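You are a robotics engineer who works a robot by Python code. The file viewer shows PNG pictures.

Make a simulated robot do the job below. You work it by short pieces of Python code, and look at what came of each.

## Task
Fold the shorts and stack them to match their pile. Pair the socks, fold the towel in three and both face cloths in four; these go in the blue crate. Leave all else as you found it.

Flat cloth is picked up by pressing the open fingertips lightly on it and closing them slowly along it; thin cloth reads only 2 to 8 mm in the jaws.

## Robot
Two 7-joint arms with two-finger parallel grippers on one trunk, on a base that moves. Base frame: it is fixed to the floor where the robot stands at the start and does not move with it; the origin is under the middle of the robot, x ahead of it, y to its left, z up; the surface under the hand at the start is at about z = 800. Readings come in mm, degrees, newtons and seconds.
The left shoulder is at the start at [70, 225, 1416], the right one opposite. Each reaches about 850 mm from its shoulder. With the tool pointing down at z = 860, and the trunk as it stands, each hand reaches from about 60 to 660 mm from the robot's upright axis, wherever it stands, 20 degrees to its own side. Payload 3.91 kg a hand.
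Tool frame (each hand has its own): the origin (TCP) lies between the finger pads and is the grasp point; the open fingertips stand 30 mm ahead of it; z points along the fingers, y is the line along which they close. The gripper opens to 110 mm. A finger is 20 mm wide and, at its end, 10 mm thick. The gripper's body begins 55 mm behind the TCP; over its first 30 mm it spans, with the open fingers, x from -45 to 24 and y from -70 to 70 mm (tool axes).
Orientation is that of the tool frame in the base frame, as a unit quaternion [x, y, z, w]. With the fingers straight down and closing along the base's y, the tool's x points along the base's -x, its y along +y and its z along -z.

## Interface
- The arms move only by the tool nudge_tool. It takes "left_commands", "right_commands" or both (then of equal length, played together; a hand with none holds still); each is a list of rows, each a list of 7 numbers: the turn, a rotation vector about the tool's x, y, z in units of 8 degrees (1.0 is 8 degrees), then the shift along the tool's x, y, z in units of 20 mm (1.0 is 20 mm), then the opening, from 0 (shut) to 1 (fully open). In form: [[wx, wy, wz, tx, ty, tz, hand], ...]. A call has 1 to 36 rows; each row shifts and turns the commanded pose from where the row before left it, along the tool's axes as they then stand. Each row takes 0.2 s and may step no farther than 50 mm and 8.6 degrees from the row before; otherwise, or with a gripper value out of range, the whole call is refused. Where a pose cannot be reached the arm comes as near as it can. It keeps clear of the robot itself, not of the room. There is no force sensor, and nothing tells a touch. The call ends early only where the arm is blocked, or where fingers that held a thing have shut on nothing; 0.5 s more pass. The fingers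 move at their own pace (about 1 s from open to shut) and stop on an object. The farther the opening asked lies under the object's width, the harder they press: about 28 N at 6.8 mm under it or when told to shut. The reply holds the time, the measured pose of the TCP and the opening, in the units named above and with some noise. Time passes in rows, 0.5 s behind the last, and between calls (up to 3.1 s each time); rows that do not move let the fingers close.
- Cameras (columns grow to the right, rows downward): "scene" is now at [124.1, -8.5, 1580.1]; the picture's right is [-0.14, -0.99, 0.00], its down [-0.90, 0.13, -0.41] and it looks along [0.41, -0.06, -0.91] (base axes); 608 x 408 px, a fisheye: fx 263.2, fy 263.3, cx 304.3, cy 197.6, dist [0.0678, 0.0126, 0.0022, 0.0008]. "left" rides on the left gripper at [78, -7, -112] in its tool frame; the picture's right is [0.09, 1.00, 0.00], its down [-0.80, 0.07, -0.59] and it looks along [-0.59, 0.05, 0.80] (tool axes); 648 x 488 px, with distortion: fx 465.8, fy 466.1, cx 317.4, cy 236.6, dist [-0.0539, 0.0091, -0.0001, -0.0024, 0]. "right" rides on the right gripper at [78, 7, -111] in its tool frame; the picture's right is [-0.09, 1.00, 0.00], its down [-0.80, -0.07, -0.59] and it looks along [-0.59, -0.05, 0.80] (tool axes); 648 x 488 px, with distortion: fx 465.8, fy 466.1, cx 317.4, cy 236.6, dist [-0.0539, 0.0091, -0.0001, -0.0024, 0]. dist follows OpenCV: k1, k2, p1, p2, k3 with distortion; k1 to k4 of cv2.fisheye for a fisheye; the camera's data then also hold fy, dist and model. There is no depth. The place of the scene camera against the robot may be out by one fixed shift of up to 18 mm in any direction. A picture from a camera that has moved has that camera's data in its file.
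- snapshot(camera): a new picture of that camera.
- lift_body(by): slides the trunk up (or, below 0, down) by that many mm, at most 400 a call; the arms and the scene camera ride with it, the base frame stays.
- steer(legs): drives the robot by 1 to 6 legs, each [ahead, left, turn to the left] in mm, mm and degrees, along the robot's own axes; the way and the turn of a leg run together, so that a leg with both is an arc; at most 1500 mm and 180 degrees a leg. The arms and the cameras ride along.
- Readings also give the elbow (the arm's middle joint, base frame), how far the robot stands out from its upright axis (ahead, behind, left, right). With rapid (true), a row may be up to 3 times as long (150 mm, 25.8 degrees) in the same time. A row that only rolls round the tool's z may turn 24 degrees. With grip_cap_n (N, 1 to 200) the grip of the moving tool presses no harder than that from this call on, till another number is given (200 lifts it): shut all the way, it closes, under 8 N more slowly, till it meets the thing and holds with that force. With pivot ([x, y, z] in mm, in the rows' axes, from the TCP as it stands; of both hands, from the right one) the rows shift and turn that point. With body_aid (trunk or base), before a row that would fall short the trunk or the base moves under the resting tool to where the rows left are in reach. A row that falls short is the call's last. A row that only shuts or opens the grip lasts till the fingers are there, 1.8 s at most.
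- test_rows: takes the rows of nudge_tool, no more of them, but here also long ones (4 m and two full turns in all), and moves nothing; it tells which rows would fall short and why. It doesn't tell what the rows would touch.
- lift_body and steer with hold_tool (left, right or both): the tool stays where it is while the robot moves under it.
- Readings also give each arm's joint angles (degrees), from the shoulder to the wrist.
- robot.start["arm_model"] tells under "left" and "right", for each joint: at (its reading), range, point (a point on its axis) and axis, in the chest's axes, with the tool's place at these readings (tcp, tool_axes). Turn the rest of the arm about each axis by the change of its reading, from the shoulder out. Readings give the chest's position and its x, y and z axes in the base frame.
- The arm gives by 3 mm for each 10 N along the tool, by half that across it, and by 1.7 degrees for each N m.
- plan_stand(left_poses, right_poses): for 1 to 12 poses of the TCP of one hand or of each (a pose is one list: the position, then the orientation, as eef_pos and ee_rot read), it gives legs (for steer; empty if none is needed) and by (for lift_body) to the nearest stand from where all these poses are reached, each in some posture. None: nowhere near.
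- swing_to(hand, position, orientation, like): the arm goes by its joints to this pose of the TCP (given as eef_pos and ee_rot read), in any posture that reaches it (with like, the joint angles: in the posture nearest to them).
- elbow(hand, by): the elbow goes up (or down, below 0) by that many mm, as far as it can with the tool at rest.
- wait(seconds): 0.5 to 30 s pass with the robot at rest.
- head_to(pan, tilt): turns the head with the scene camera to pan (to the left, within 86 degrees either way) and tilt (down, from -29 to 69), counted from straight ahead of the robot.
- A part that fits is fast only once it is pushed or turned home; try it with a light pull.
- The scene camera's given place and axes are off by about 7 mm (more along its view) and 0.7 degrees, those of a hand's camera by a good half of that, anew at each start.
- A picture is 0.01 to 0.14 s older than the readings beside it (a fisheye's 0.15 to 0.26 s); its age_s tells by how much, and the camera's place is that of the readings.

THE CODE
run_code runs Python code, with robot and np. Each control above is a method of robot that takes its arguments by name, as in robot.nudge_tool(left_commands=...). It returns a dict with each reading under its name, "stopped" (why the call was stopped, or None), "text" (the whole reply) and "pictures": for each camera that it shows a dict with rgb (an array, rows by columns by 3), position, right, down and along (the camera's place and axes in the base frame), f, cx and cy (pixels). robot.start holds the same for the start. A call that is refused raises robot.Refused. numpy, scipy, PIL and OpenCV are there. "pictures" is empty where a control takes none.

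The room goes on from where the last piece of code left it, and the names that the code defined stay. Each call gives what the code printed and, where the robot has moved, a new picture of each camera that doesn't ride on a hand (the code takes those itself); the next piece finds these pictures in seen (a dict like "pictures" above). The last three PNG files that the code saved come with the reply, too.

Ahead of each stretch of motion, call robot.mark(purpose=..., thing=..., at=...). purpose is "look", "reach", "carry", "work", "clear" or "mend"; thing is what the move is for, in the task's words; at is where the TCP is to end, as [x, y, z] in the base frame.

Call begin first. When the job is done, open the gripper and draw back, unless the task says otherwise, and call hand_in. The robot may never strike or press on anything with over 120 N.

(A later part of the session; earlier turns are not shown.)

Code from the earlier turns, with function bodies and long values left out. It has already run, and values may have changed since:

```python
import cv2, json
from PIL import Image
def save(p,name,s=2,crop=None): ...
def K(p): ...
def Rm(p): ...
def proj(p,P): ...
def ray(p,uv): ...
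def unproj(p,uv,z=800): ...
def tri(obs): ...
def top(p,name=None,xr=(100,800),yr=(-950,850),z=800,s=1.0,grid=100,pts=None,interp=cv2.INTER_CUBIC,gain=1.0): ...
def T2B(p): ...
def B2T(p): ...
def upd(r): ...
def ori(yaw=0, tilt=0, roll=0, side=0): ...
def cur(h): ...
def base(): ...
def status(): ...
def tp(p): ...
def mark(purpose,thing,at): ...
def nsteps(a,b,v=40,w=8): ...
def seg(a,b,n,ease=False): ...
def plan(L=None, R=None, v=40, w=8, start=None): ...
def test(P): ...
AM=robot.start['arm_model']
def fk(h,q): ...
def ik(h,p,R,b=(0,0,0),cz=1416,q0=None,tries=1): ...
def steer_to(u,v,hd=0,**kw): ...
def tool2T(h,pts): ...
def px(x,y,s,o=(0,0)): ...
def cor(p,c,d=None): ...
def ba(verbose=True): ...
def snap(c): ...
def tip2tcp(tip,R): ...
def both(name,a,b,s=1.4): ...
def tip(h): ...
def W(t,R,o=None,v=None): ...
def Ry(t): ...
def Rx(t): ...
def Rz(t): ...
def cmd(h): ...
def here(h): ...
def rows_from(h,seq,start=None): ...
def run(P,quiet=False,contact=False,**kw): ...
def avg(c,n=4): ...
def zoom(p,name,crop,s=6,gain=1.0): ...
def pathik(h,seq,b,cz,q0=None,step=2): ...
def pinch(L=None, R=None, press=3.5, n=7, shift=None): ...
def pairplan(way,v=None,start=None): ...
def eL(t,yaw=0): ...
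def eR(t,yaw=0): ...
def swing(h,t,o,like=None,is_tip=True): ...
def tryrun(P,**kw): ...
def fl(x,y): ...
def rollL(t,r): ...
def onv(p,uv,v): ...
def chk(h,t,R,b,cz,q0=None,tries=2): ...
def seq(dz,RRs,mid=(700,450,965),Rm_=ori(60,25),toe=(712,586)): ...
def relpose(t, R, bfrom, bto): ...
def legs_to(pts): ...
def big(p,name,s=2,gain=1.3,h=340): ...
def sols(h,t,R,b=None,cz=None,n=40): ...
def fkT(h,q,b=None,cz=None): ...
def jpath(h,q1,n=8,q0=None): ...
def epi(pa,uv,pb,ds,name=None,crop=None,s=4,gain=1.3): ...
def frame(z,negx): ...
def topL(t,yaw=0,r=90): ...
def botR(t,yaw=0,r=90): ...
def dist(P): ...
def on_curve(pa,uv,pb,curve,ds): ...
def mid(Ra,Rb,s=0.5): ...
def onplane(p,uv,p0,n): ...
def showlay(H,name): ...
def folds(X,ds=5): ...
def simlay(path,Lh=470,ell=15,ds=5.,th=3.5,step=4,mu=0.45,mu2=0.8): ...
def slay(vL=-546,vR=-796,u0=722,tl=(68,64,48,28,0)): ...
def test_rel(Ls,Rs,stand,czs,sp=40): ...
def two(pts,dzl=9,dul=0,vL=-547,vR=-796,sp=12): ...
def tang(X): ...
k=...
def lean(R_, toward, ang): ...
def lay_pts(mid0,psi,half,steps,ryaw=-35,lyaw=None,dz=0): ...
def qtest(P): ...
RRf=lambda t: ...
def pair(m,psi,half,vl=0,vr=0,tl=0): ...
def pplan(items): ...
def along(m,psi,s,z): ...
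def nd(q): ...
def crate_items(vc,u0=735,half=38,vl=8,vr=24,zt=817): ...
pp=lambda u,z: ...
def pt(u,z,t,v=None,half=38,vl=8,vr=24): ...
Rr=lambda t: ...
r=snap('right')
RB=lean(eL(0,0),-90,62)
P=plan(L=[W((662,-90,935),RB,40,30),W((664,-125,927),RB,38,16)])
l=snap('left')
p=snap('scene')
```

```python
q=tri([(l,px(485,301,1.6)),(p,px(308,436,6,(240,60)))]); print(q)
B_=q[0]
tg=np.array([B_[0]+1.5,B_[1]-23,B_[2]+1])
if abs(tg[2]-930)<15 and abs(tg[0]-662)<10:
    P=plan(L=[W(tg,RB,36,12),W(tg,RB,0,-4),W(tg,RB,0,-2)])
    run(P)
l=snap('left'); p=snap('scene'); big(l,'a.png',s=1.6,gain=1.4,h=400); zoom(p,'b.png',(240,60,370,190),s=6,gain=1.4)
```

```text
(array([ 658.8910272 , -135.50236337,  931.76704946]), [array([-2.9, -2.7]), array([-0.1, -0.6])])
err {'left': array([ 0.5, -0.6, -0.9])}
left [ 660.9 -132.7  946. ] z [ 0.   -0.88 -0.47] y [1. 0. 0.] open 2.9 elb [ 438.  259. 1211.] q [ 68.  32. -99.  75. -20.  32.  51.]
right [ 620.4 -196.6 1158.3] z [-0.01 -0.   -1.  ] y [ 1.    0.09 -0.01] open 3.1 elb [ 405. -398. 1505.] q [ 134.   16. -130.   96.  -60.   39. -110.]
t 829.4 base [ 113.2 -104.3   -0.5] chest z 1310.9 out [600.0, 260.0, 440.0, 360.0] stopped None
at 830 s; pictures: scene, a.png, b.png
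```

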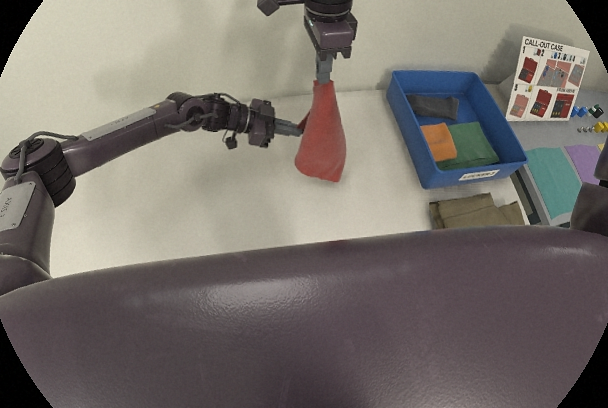

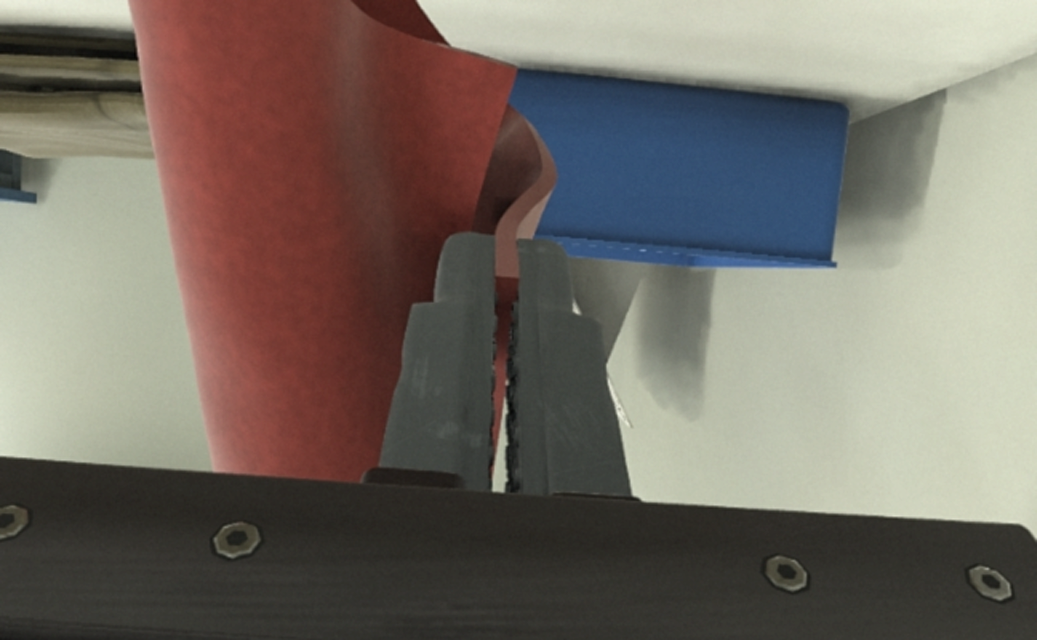

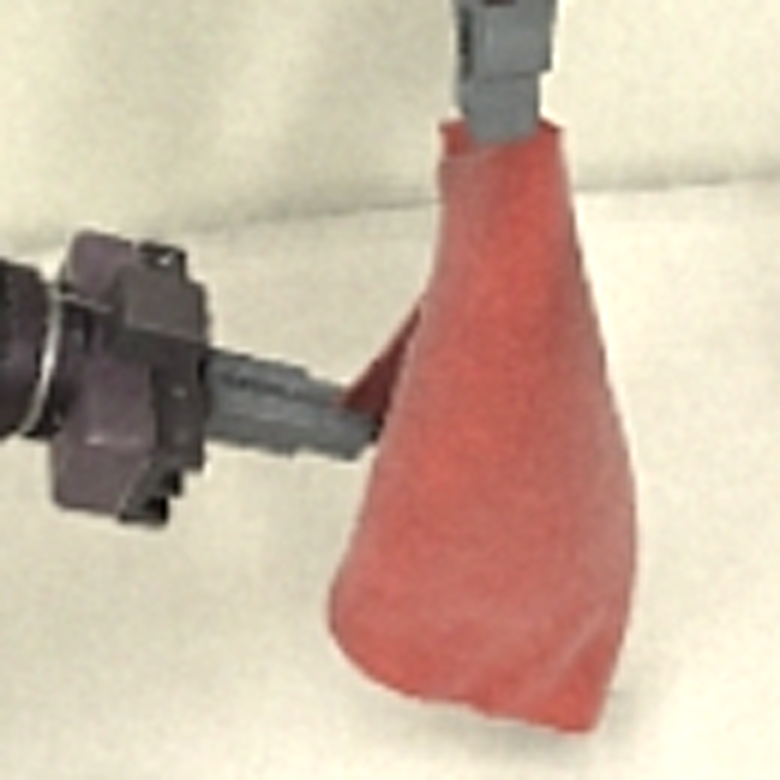

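```python
def spread_lay(psi,m_s,yawR0,yawR1,half=104):
    d=np.array([np.cos(np.radians(psi)),np.sin(np.radians(psi)),0]); n=np.array([-d[1],d[0],0])
    ms=np.array([*m_s,0.]); Z=lambda z: np.array([0,0,z])
    L=[W((690,-90,990),lean(eL(0,psi*0.45),psi*0.45-90,36),0,30)]; R=[W((575,-150,1135),eR(0,(185+yawR0)/2),0,30)]
    for s,z,sp,f in [(0,1085,30,0),(12,1040,20,0.05),(60,1005,22,0.2),(170,905,26,0.6),(275,816,24,1)]:
        c=ms+s*d+Z(z); L.append(W(c+half*n,eL(0,psi),0,sp)); R.append(W(c-half*n,eR(0,yawR0+(yawR1-yawR0)*f),0,sp))
    return plan(L=L,R=R)
for psi,m_s,y0,y1 in [(-80,(540,90),245,235),(-80,(540,90),255,235),(-80,(540,90),235,225),(-90,(570,90),245,235)]:
    P=spread_lay(psi,m_s,y0,y1); print(psi,m_s,y0,y1,len(P['left']),dist(P).max(),qtest({h:P[h][::-2][::-1] for h in P})[:400])
```

```text
-80 (540, 90) 245 235 33 208.0 left hand would fall short: row 17 (row 17: the arm would meet the robot's body; short by 22.0 mm and 0.0 degrees; another posture of the arm reaches the last pose; with body_aid the robot looks for a place from which the rows are in reach)
right hand would fall short: row 8 (row 8: the arm would meet the robot's body; short by 9.0 mm and 1.0 degrees; another posture of the arm reaches the last po
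-80 (540, 90) 255 235 33 208.0 left hand would fall short: row 17 (row 17: the arm would meet the robot's body; short by 22.0 mm and 0.0 degrees; another posture of the arm reaches the last pose; with body_aid the robot looks for a place from which the rows are in reach)
right hand would fall short: row 8 (row 8: the arm would meet the robot's body; short by 20.0 mm and 3.0 degrees; another posture of the arm reaches the last p
-80 (540, 90) 235 225 33 208.0 left hand would fall short: row 17 (row 17: the arm would meet the robot's body; short by 22.0 mm and 0.0 degrees; another posture of the arm reaches the last pose; with body_aid the robot looks for a place from which the rows are in reach)
right hand would fall short: row 8 (row 8: the arm would meet the robot's body; short by 10.0 mm and 1.0 degrees; another posture of the arm reaches the last p
-90 (570, 90) 245 235 33 208.0 left hand would fall short: row 17 (row 17: the arm would meet the robot's body; short by 29.0 mm and 0.0 degrees; no clear posture reaches the last pose from here; it does with the base 100.0 mm ahead and 0.0 to the left; it does with the tool turned by [-12.0, -9.0, 0.0] degrees about the base axes; with body_aid the robot looks for a place from which the rows are in reach)
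right hand would fall
at 830 s; pictures: scene
```

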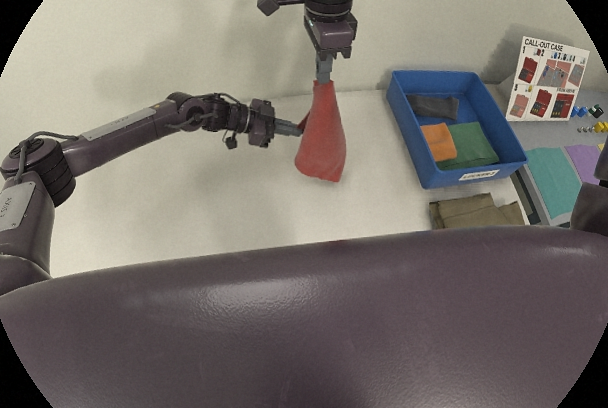

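```python
def spread_lay2(psi,m_s,yawR0,yawR1,half=104,tl0=10):
    d=np.array([np.cos(np.radians(psi)),np.sin(np.radians(psi)),0]); n=np.array([-d[1],d[0],0])
    ms=np.array([*m_s,0.]); Z=lambda z: np.array([0,0,z])
    L=[W((715,-140,990),lean(eL(0,psi*0.45),psi*0.45-90,36),0,30)]; R=[W((590,-210,1125),eR(0,(185+yawR0)/2),0,30)]
    for s,z,sp,f in [(0,1085,30,0),(12,1040,20,0.05),(60,1005,22,0.2),(170,905,26,0.6),(275,816,24,1)]:
        c=ms-s*d+Z(z); L.append(W(c+half*n,lean(eL(0,psi),psi,tl0*(1-f)),0,sp)); R.append(W(c-half*n,eR(0,yawR0+(yawR1-yawR0)*f),0,sp))
    return plan(L=L,R=R)
for psi,m_s,y0,y1 in [(-70,(650,-200),235,245),(-70,(650,-200),225,245),(-60,(680,-200),235,245),(-60,(680,-200),225,235)]:
    P=spread_lay2(psi,m_s,y0,y1); print(psi,m_s,y0,y1,len(P['left']),dist(P).max(),qtest(P)[:500])
```

```text
-70 (650, -200) 235 245 31 208.0 every row is in reach
-70 (650, -200) 225 245 31 208.0 every row is in reach
-60 (680, -200) 235 245 29 208.0 every row is in reach
-60 (680, -200) 225 235 29 208.0 every row is in reach
at 830 s; pictures: scene
```

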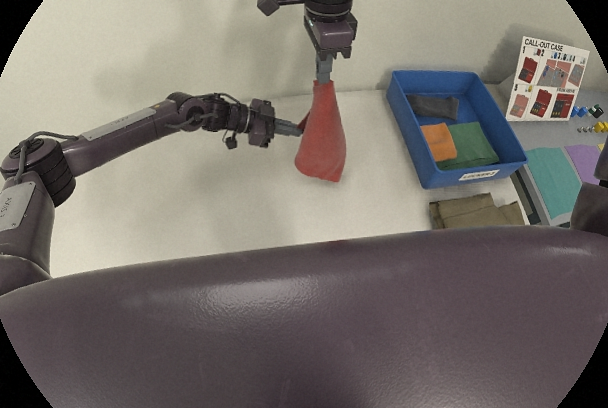

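```python
psi=-70; d=np.array([np.cos(np.radians(psi)),np.sin(np.radians(psi)),0]); n=np.array([-d[1],d[0],0]); ms=np.array([650,-200,0.]); Z=lambda z: np.array([0,0,z*1.])
half=104
P=plan(L=[W((715,-140,990),lean(eL(0,psi*0.45),psi*0.45-90,36),0,30),W(ms+Z(1085)+half*n,lean(eL(0,psi),psi,10),0,30)],R=[W((590,-210,1125),eR(0,210),0,30),W(ms+Z(1085)-half*n,eR(0,235),0,30)])
mark('mend','red face cloth',ms+Z(1085)+half*n)
tryrun(P)
l=snap('left'); r=snap('right'); both('a.png',l,r)
p=snap('scene'); zoom(p,'b.png',(220,20,420,220),s=4.5,gain=1.3)
```

```text
TEST {'left': 13, 'right': 13} every row is in reach
err {'left': array([ 0. , -0.8, -0.6]), 'right': array([ 0.1, -0.2,  0.1])}
left [ 746.  -160.3 1113.9] z [ 0.06 -0.16 -0.99] y [ 0.34 -0.92  0.17] open 2.7 elb [ 459.   45. 1422.] q [ 115.  -11. -138.   52.  -45.   50.    9.]
right [ 552.3 -235.8 1115.1] z [ 0.  0. -1.] y [0.58 0.82 0.  ] open 3.1 elb [ 382. -448. 1507.] q [ 138.   26. -134.  116.  -54.   29. -152.]
t 833.3 base [ 113.2 -104.3   -0.5] chest z 1311.1 out [720.0, 260.0, 290.0, 420.0] stopped None
at 835 s; pictures: scene, a.png, b.png
```

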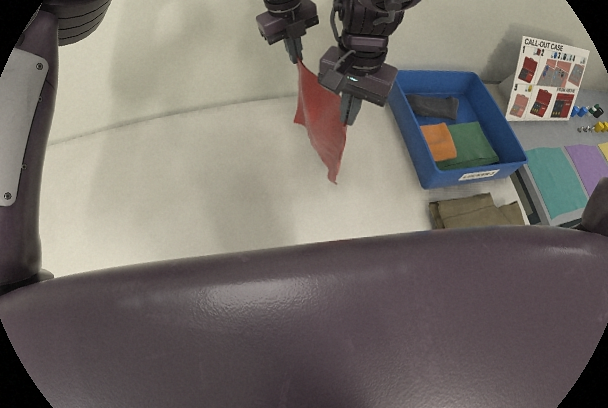

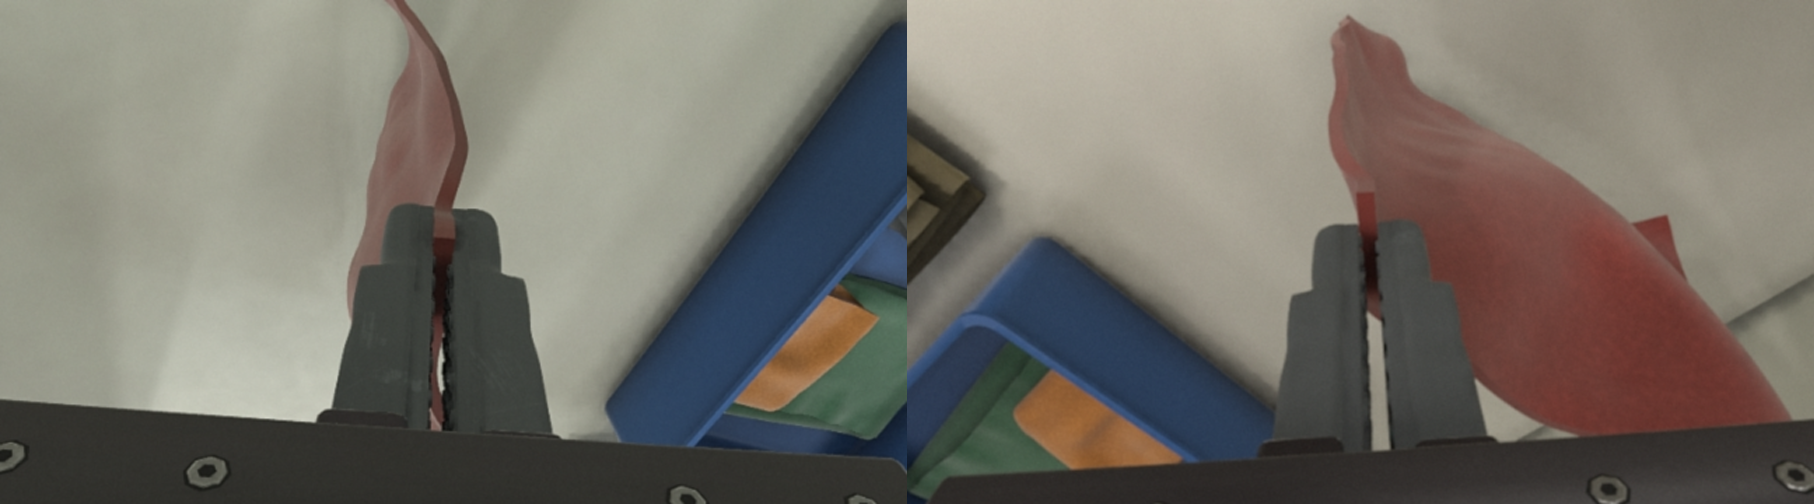

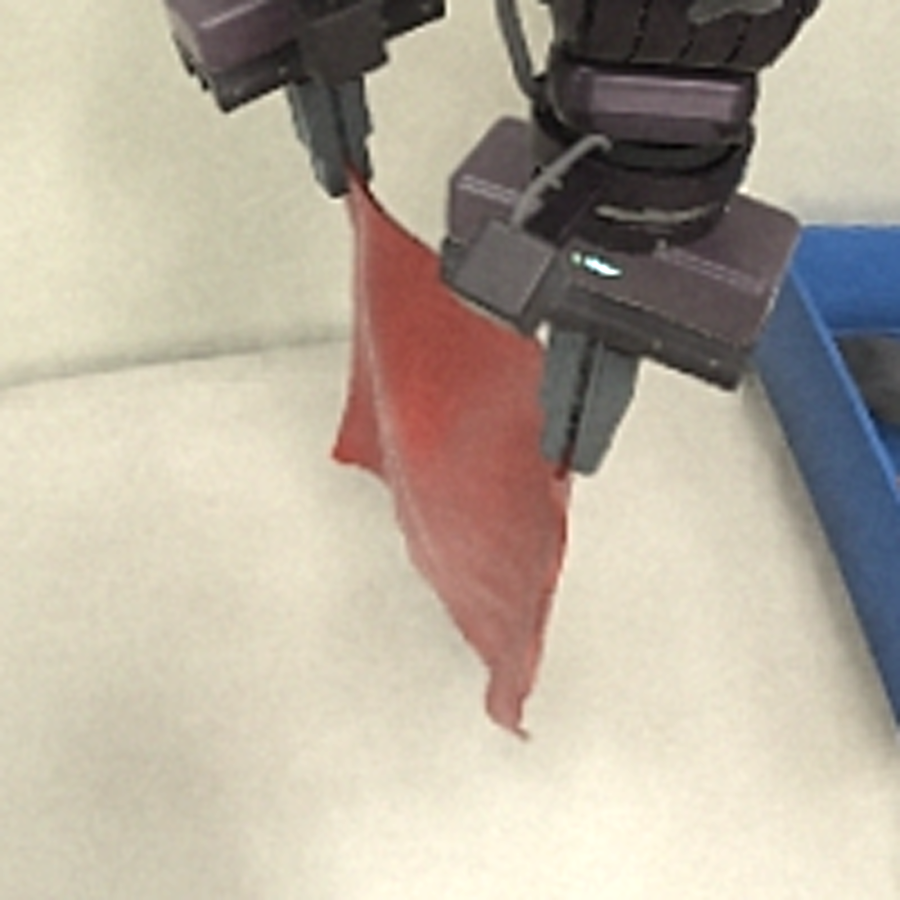

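```python
def fl(ms,s,z,half=109,yr=245,t=0,o=0,sp=24,ds=(0,0),dn=0):
    c=np.array([*ms,0.])-s*d+Z(z)+dn*n
    return ((c+half*n-ds[0]*d,lean(eL(0,psi),psi,t)),(c-half*n-ds[1]*d,lean(eR(0,yr),psi,t))),o,sp
for ms2 in [(600,-70),(610,-90)]:
    its=[fl(ms2,-10,1062,yr=238,sp=30),fl(ms2,8,1036,yr=240,sp=16),fl(ms2,55,1003,sp=20),fl(ms2,110,950,sp=22),fl(ms2,160,895,sp=22),
         fl(ms2,115,895,sp=18),fl(ms2,65,868,sp=18),fl(ms2,22,818,sp=14),fl(ms2,-10,818,o=30),fl(ms2,-10,870,o=30,sp=30)]
    P=pplan(its); print(len(P['left']),qtest({h:P[h][::-2][::-1] for h in P})[:600])
```

```text
34 every row is in reach
33 every row is in reach
at 835 s; pictures: scene
```

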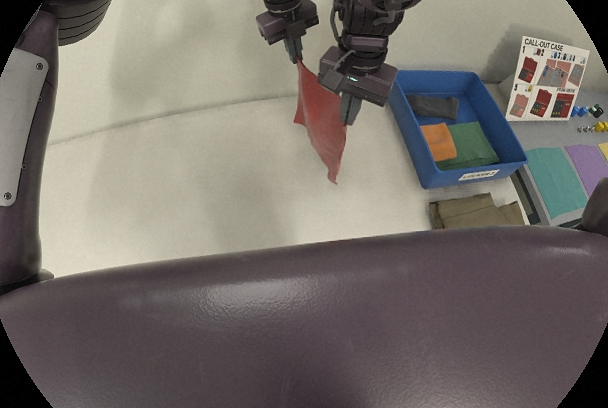

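```python
ms2=(610,-85)
its=[fl(ms2,-95,1040,yr=238,sp=22),fl(ms2,-40,1008,yr=241,sp=22),fl(ms2,70,952,sp=26),fl(ms2,160,895,sp=24)]
P=pplan(its)
mark('work','red face cloth',its[-1][0][0][0])
tryrun(P)
l=avg('left',2); r=avg('right',2); both('a.png',l,r)
p=avg('scene',3)
ims=[top(q,None,xr=(420,780),yr=(-200,160),z=803,s=1.7,grid=50,gain=1.3) for q in (l,r,p)]
Image.fromarray(np.hstack(ims)).save('c.png')
```

```text
TEST {'left': 16, 'right': 16} every row is in reach
err {'left': array([ 0.9,  1.9, -0.7]), 'right': array([ 0.3,  0.5, -0.8])}
left [658.6 104.6 924.3] z [ 0. -0. -1.] y [ 0.34 -0.94  0.  ] open 2.7 elb [ 456.  261. 1330.] q [  96.   31. -125.   82.  -59.   10.  -19.]
right [453.1  28.6 924.2] z [ 0.  0. -1.] y [0.42 0.91 0.  ] open 3.1 elb [ 466. -223. 1331.] q [  96.  -18. -119.   87.  -60.    7. -140.]
t 839.3 base [ 113.2 -104.3   -0.5] chest z 1310.8 out [640.0, 260.0, 450.0, 290.0] stopped None
at 840 s; pictures: scene, a.png, c.png
```

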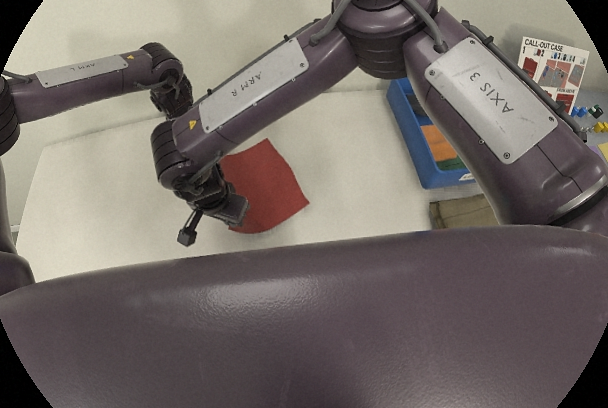

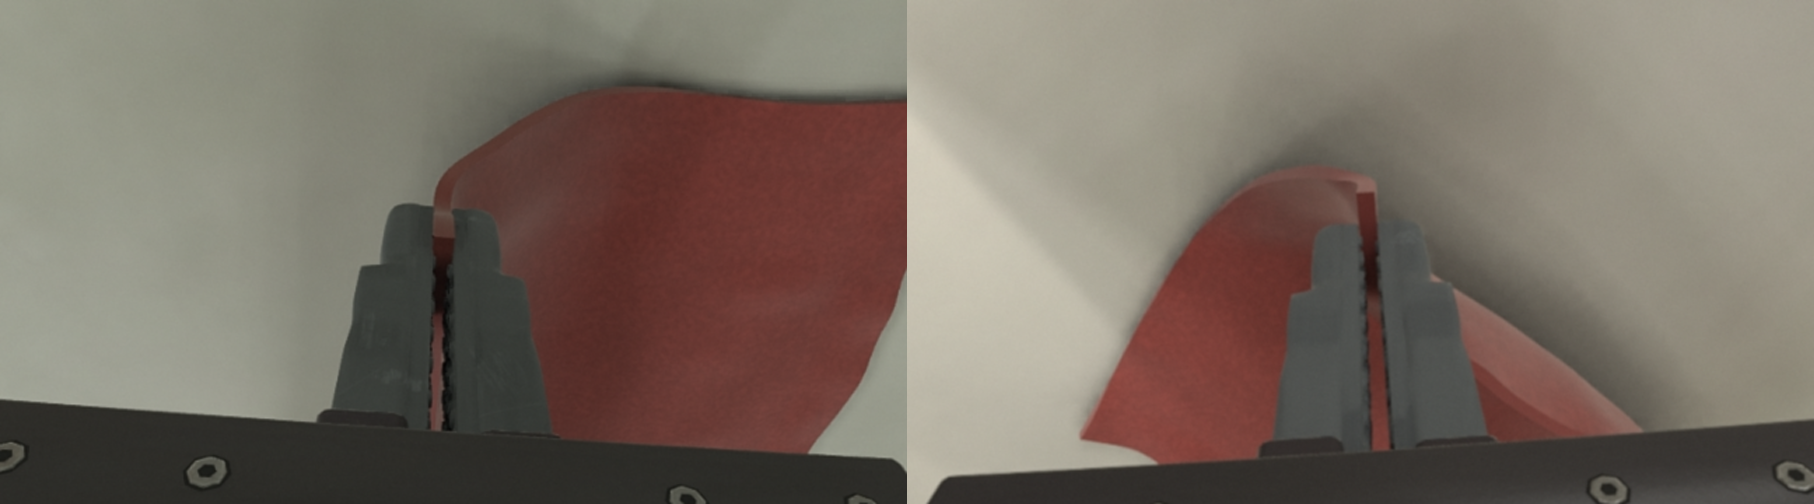

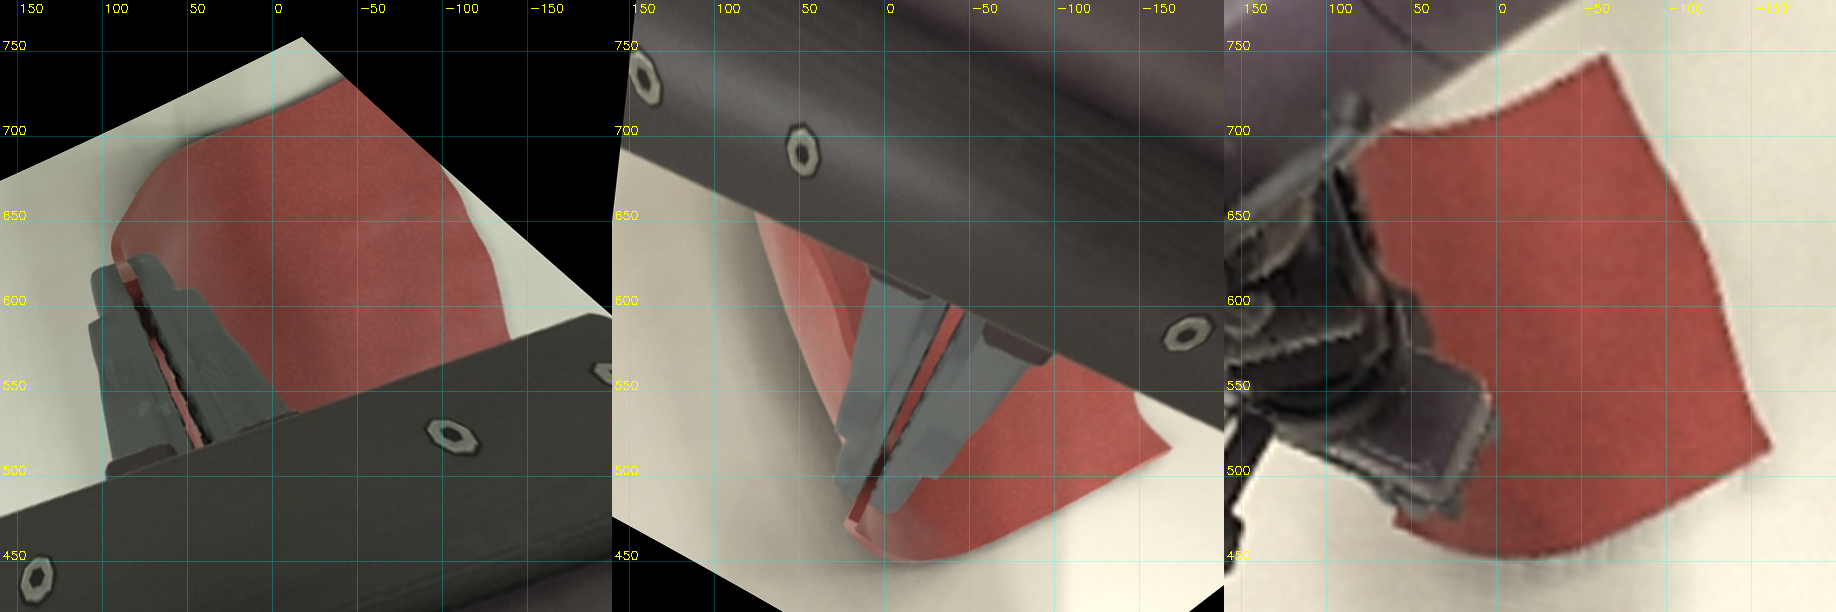

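```python
for h,q,xy in [('left',l,(443,237)),('right',r,(1367-907,191))]:
    o=np.array(q['position']); rr=ray(q,px(*xy,1.4))[0]; pc,Rc=cur(h); t=tip(h)
    o2=Rc.inv().apply(o-t); r2=Rc.inv().apply(rr)
    print(h,o2.round(1),[ (o2+r2*(z-o2[2])/r2[2]).round(1) for z in (-5,-10,-15,-20,-25)])
zoom(l,'a.png',(250,100,400,320),s=4,gain=1.6); zoom(r,'b.png',(250,100,400,320),s=4,gain=1.6)
Image.fromarray(np.hstack([np.array(Image.open(f)) for f in ['a.png','b.png']])).save('c.png')
```

```text
left [  73.9   -5.9 -136.4] [array([ 3.3, -0. , -5. ]), array([  6. ,  -0.2, -10. ]), array([  8.7,  -0.5, -15. ]), array([ 11.3,  -0.7, -20. ]), array([ 14. ,  -0.9, -25. ])]
right [  79.9    2.7 -139.1] [array([20.3,  1.2, -5. ]), array([ 22.5,   1.3, -10. ]), array([ 24.7,   1.3, -15. ]), array([ 26.9,   1.4, -20. ]), array([ 29.2,   1.5, -25. ])]
at 840 s; pictures: a.png, b.png, c.png
```

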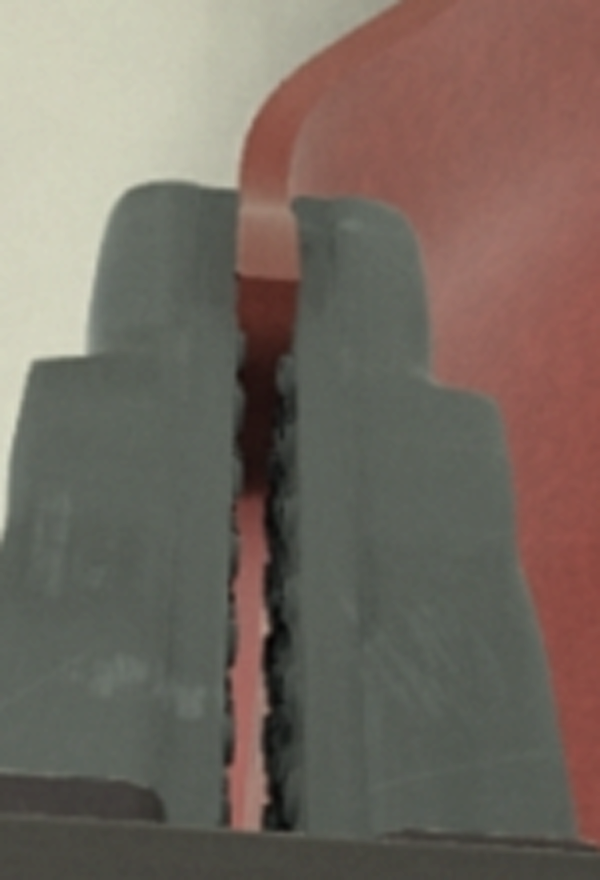

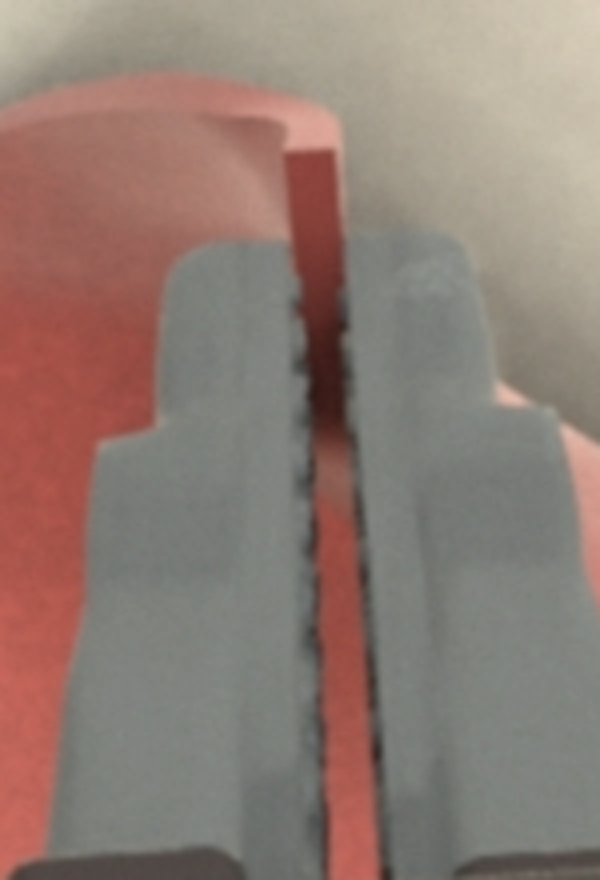

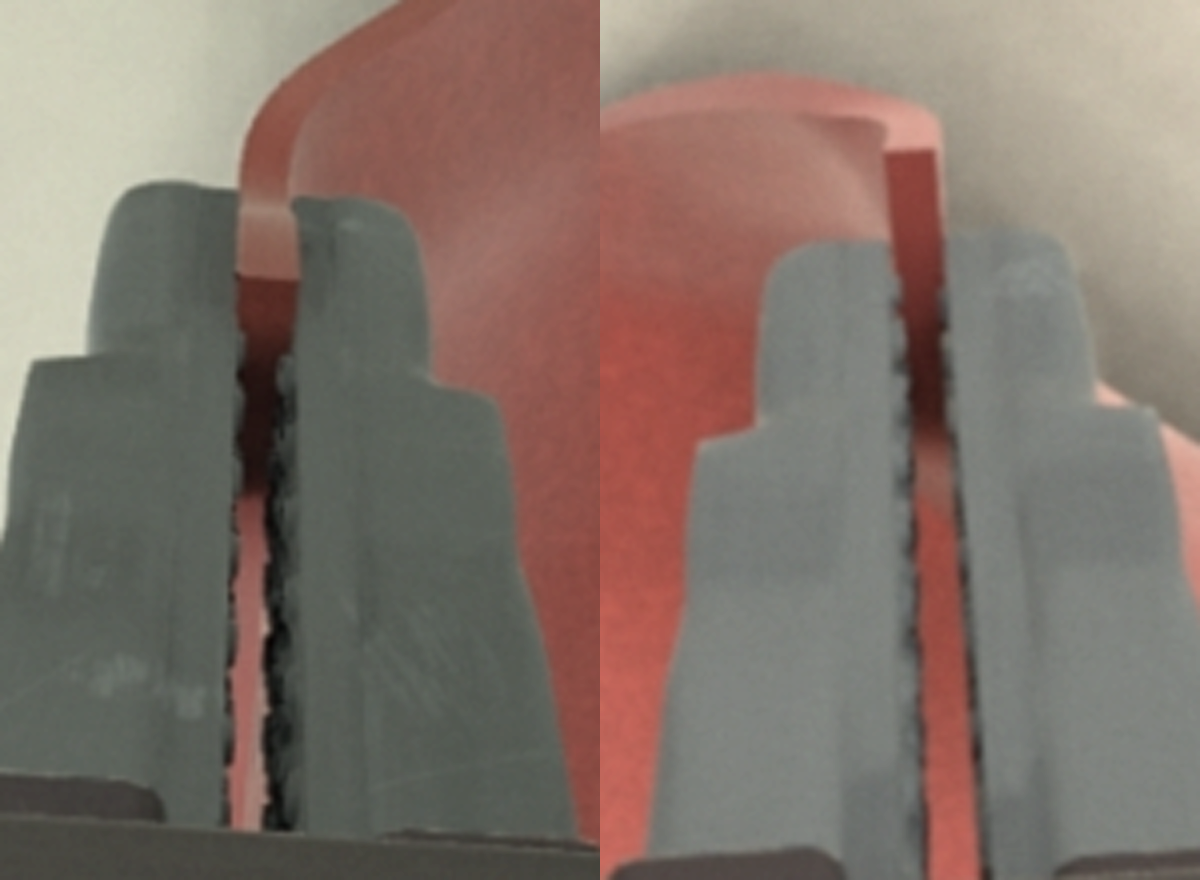

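```python
import time
def simtest(arc,ell=14,Lh=240):
    path=[(0,Lh+3,0),(20,Lh-4,0),(75,205,0),(185,150,0),(275,93,0)]
    h=simlay(path,Lh=Lh,ell=ell,mu=0.4,mu2=1.0); x0=h[-1][-1,0]
    h=simlay(path+[(x0+x,z,0) for x,z in arc],Lh=Lh,ell=ell,mu=0.4,mu2=1.0)
    out=[]
    for X in h[3:]: out.append((round(X[-1,0]-x0),round(X[:,0].max()-x0)))
    return round(275-x0),out,h[-1]
t0=time.time()
for arc in [[(140,112),(100,108),(60,88),(32,52),(20,13)],[(140,100),(100,95),(60,75),(30,40),(20,13)],[(140,118),(100,118),(55,95),(26,55),(20,13)]]:
    a,out,X=simtest(arc); print(arc,a,out,'maxz',X[3:,1].max().round(1))
print(time.time()-t0)
```

```text
[(140, 112), (100, 108), (60, 88), (32, 52), (20, 13)] 189 [(0, 189), (1, 140), (0, 131), (0, 116), (0, 109), (0, 109)] maxz 12.2
[(140, 100), (100, 95), (60, 75), (30, 40), (20, 13)] 189 [(0, 189), (0, 148), (0, 138), (0, 116), (0, 116), (0, 116)] maxz 12.3
[(140, 118), (100, 118), (55, 95), (26, 55), (20, 13)] 189 [(0, 189), (1, 140), (1, 124), (0, 112), (0, 104), (0, 104)] maxz 12.0
1.7948462963104248
at 840 s; pictures: none, as the robot has not moved
```

```python
import matplotlib; matplotlib.use('Agg'); import matplotlib.pyplot as plt
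fig,ax=plt.subplots(6,1,figsize=(9,9)); k=0
for arc in [[(140,100),(100,95),(60,75),(30,40),(20,13)],[(140,92),(100,85),(60,63),(32,32),(20,13)],[(140,88),(100,75),(60,52),(32,25),(20,13)]]:
    for ell in (12,18):
        a,out,X=simtest(arc,ell); print(arc,ell,a,out)
        ax[k].plot(X[:,0]-X[-1,0],X[:,1],'.-'); ax[k].set_aspect('equal'); k+=1
plt.savefig('a.png',dpi=80)
```

```text
Traceback (most recent call last):
  File "code237", line 1, in <module>
    import matplotlib; matplotlib.use('Agg'); import matplotlib.pyplot as plt
    ^^^^^^^^^^^^^^^^^
ModuleNotFoundError: No module named 'matplotlib'
at 840 s; pictures: none, as the robot has not moved
```

```python
im=np.full((720,800,3),255,np.uint8); k=0
for arc in [[(140,100),(100,95),(60,75),(30,40),(20,13)],[(140,92),(100,85),(60,63),(32,32),(20,13)],[(140,88),(100,75),(60,52),(32,25),(20,13)]]:
    for ell in (12,18):
        a,out,X=simtest(arc,ell); print(arc,ell,a,out)
        q=np.c_[60+(X[:,0]-X[-1,0])*5,110+120*k-X[:,1]*5].astype(np.int32); cv2.polylines(im,[q],False,(200,0,0),2); k+=1
Image.fromarray(im).save('a.png')
```

```text
[(140, 100), (100, 95), (60, 75), (30, 40), (20, 13)] 12 189 [(0, 189), (0, 147), (0, 137), (0, 118), (0, 118), (0, 118)]
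[(140, 100), (100, 95), (60, 75), (30, 40), (20, 13)] 18 189 [(0, 189), (0, 149), (0, 139), (0, 127), (0, 116), (0, 116)]
[(140, 92), (100, 85), (60, 63), (32, 32), (20, 13)] 12 189 [(0, 189), (0, 153), (0, 142), (0, 125), (0, 124), (0, 124)]
[(140, 92), (100, 85), (60, 63), (32, 32), (20, 13)] 18 189 [(0, 189), (0, 155), (0, 145), (0, 127), (0, 121), (0, 121)]
[(140, 88), (100, 75), (60, 52), (32, 25), (20, 13)] 12 189 [(0, 189), (0, 155), (0, 146), (0, 131), (0, 128), (0, 125)]
[(140, 88), (100, 75), (60, 52), (32, 25), (20, 13)] 18 189 [(0, 189), (0, 157), (0, 149), (0, 126), (0, 126), (0, 122)]
at 840 s; pictures: a.png
```

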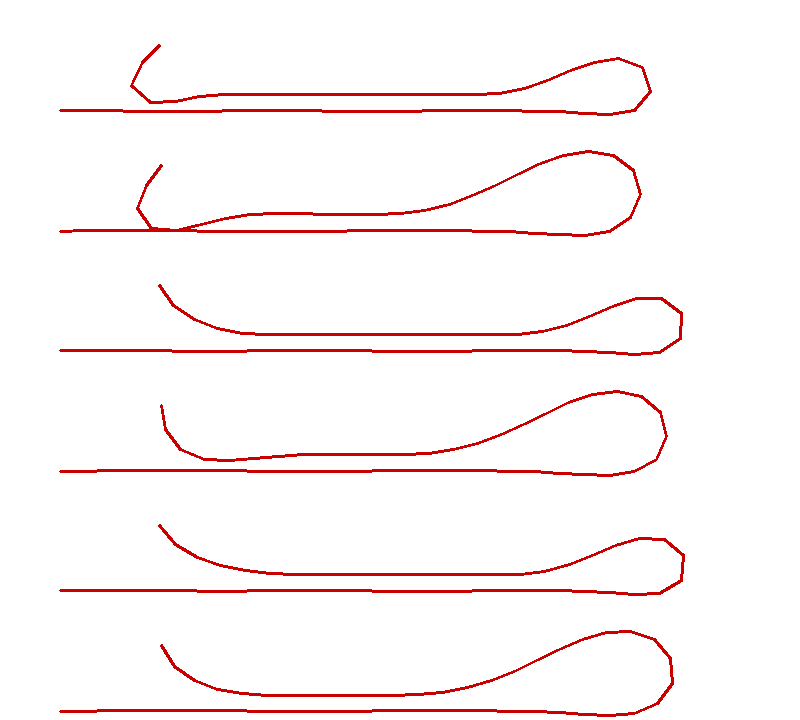

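```python
C_=np.array([748,-64,0.]); D_=np.array([516,-166,0.]); n1=(C_-D_)/np.linalg.norm(C_-D_); d1=np.array([n1[1],-n1[0],0]); psi1=np.degrees(np.arctan2(d1[1],d1[0])); print(psi1)
def f2(x,z,o=0,sp=18,yr=255,t=0):
    return ((C_-11.5*n1-(x+4)*d1+Z(802+z),lean(eL(0,psi1),psi1,t)),(D_+23.5*n1-(x-4)*d1+Z(802+z),lean(eR(0,yr),psi1,t))),o,sp
its=[f2(140,92,yr=249,sp=20),f2(100,85,yr=252,sp=18),f2(60,63,sp=16),f2(32,32,sp=14),f2(20,13,sp=10)]
P=pplan(its); print(dist(P))
mark('work','red face cloth',its[-1][0][0][0])
tryrun(P)
l=avg('left',2); r=avg('right',2); both('a.png',l,r)
p=avg('scene',3)
ims=[top(q,None,xr=(420,780),yr=(-200,160),z=803,s=1.7,grid=50,gain=1.3) for q in (l,r,p)]
Image.fromarray(np.hstack(ims)).save('c.png')
```

```text
-66.26706019592801
[219. 219. 219. 219. 219. 219. 219. 219. 219. 219. 219. 219. 219. 219. 219. 219.]
TEST {'left': 16, 'right': 16} every row is in reach
err {'left': array([ 0.4, -1.3,  0.2]), 'right': array([ 0.2, -0.8,  2. ])}
left [728.2 -48.  845.2] z [ 0. -0. -1.] y [ 0.4  -0.92  0.  ] open 2.7 elb [ 471.   54. 1229.] q [  76.  -10. -131.   25.  -58.   27.  -19.]
right [ 531.3 -142.7  847. ] z [-0. -0. -1.] y [ 0.26  0.97 -0.  ] open 3.2 elb [ 486. -339. 1318.] q [  94.    4. -136.   92.  -44.    2. -168.]
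t 844.0 base [ 113.2 -104.3   -0.5] chest z 1310.8 out [700.0, 260.0, 290.0, 300.0] stopped None
at 844 s; pictures: scene, a.png, c.png
```

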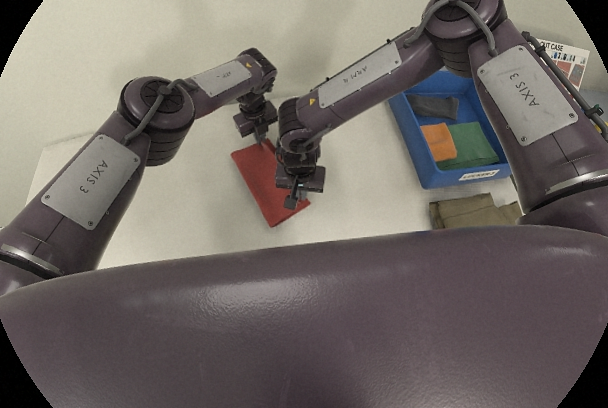

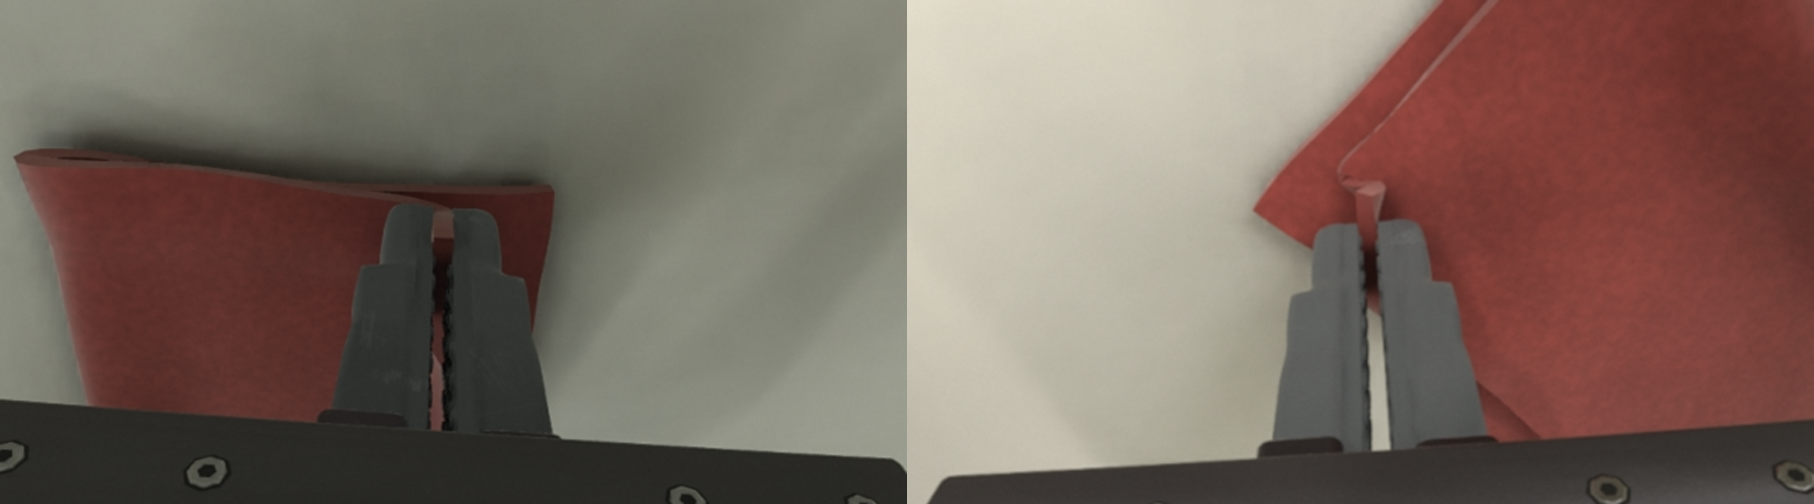

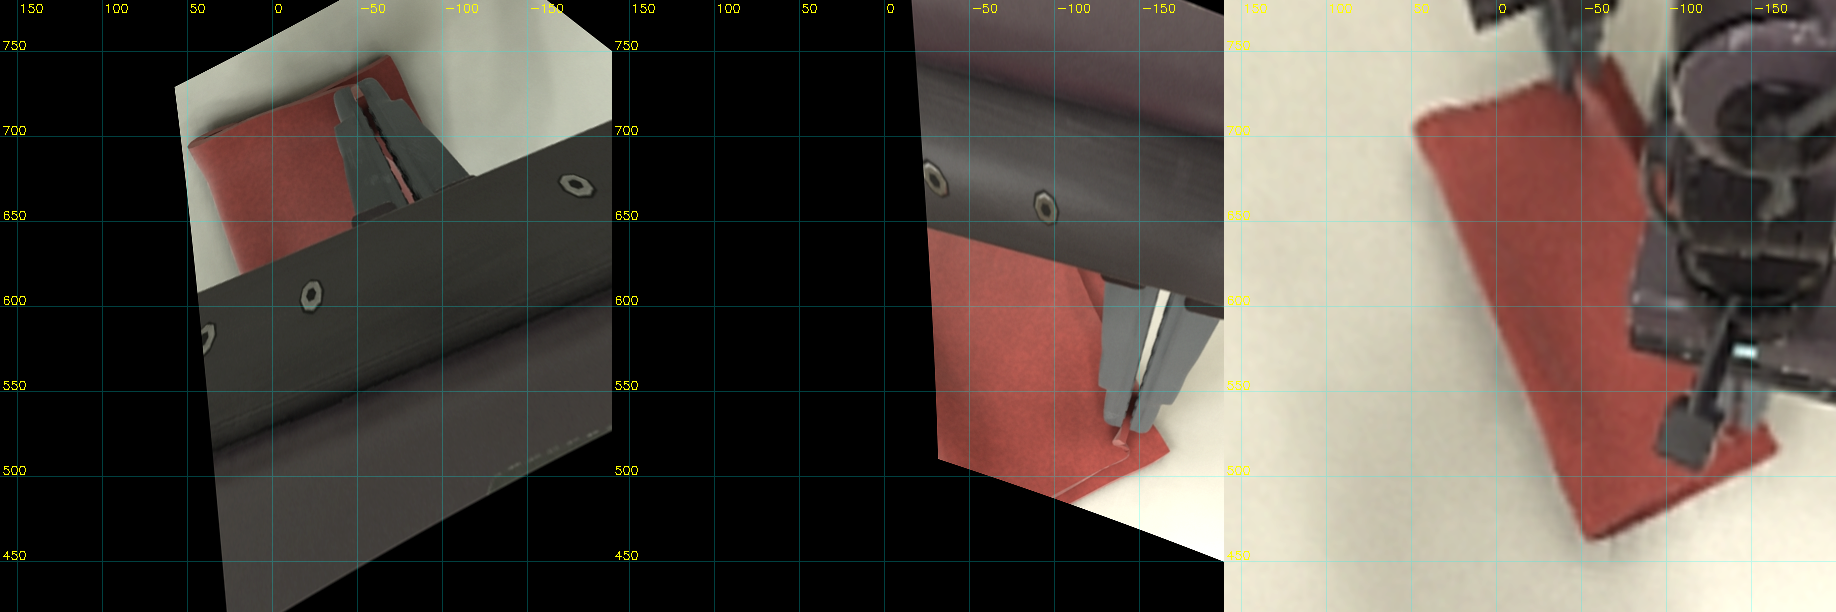

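```python
its=[f2(20,13,o=26,sp=-3),f2(-4,14,o=26,sp=12,yr=250),f2(-6,62,o=36,sp=24,yr=245)]
P=pplan(its)
mark('clear','red face cloth',its[-1][0][0][0])
ps2=psi1+90
m2=(C_+D_)/2-62*d1; print(m2)
a,b=pair((m2[0],m2[1],868),ps2,38,8,24)
if tryrun(P,quiet=True,contact=True):
    P=plan(L=[W((700,-10,890),eL(0,-36),50,30),W((640,40,890),lean(eL(0,-6),-96,4),56,30),W((590,0,880),a[1],56,30),W(*a,56,30)],
           R=[W((545,-190,890),eR(0,172),50,30),W((590,-200,890),eR(0,100),56,30),W((635,-135,880),lean(eR(0,45),ps2+90,16),56,30),W(*b,56,30)],w=8.4)
    print(dist(P)); mark('reach','red face cloth',(a[0][0],a[0][1],806))
    tryrun(P)
l=avg('left',2); r=avg('right',2); both('a.png',l,r)
p=avg('scene',3)
ims=[top(q,None,xr=(420,780),yr=(-200,160),z=806,s=1.7,grid=50,gain=1.3) for q in (l,r,p)]
Image.fromarray(np.hstack(ims)).save('c.png')
```

```text
[607.04660382 -58.24325574   0.        ]
TEST {'left': 9, 'right': 9} left hand would fall short: row 6 (row 6: joint 3 at its end (1 is at the shoulder); short by 7.0 mm and 0.0 degrees; another posture of the arm reaches the last pose; with body_aid the robot looks for a place from which the rows are in reach)
at 844 s; pictures: scene, a.png, c.png
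```

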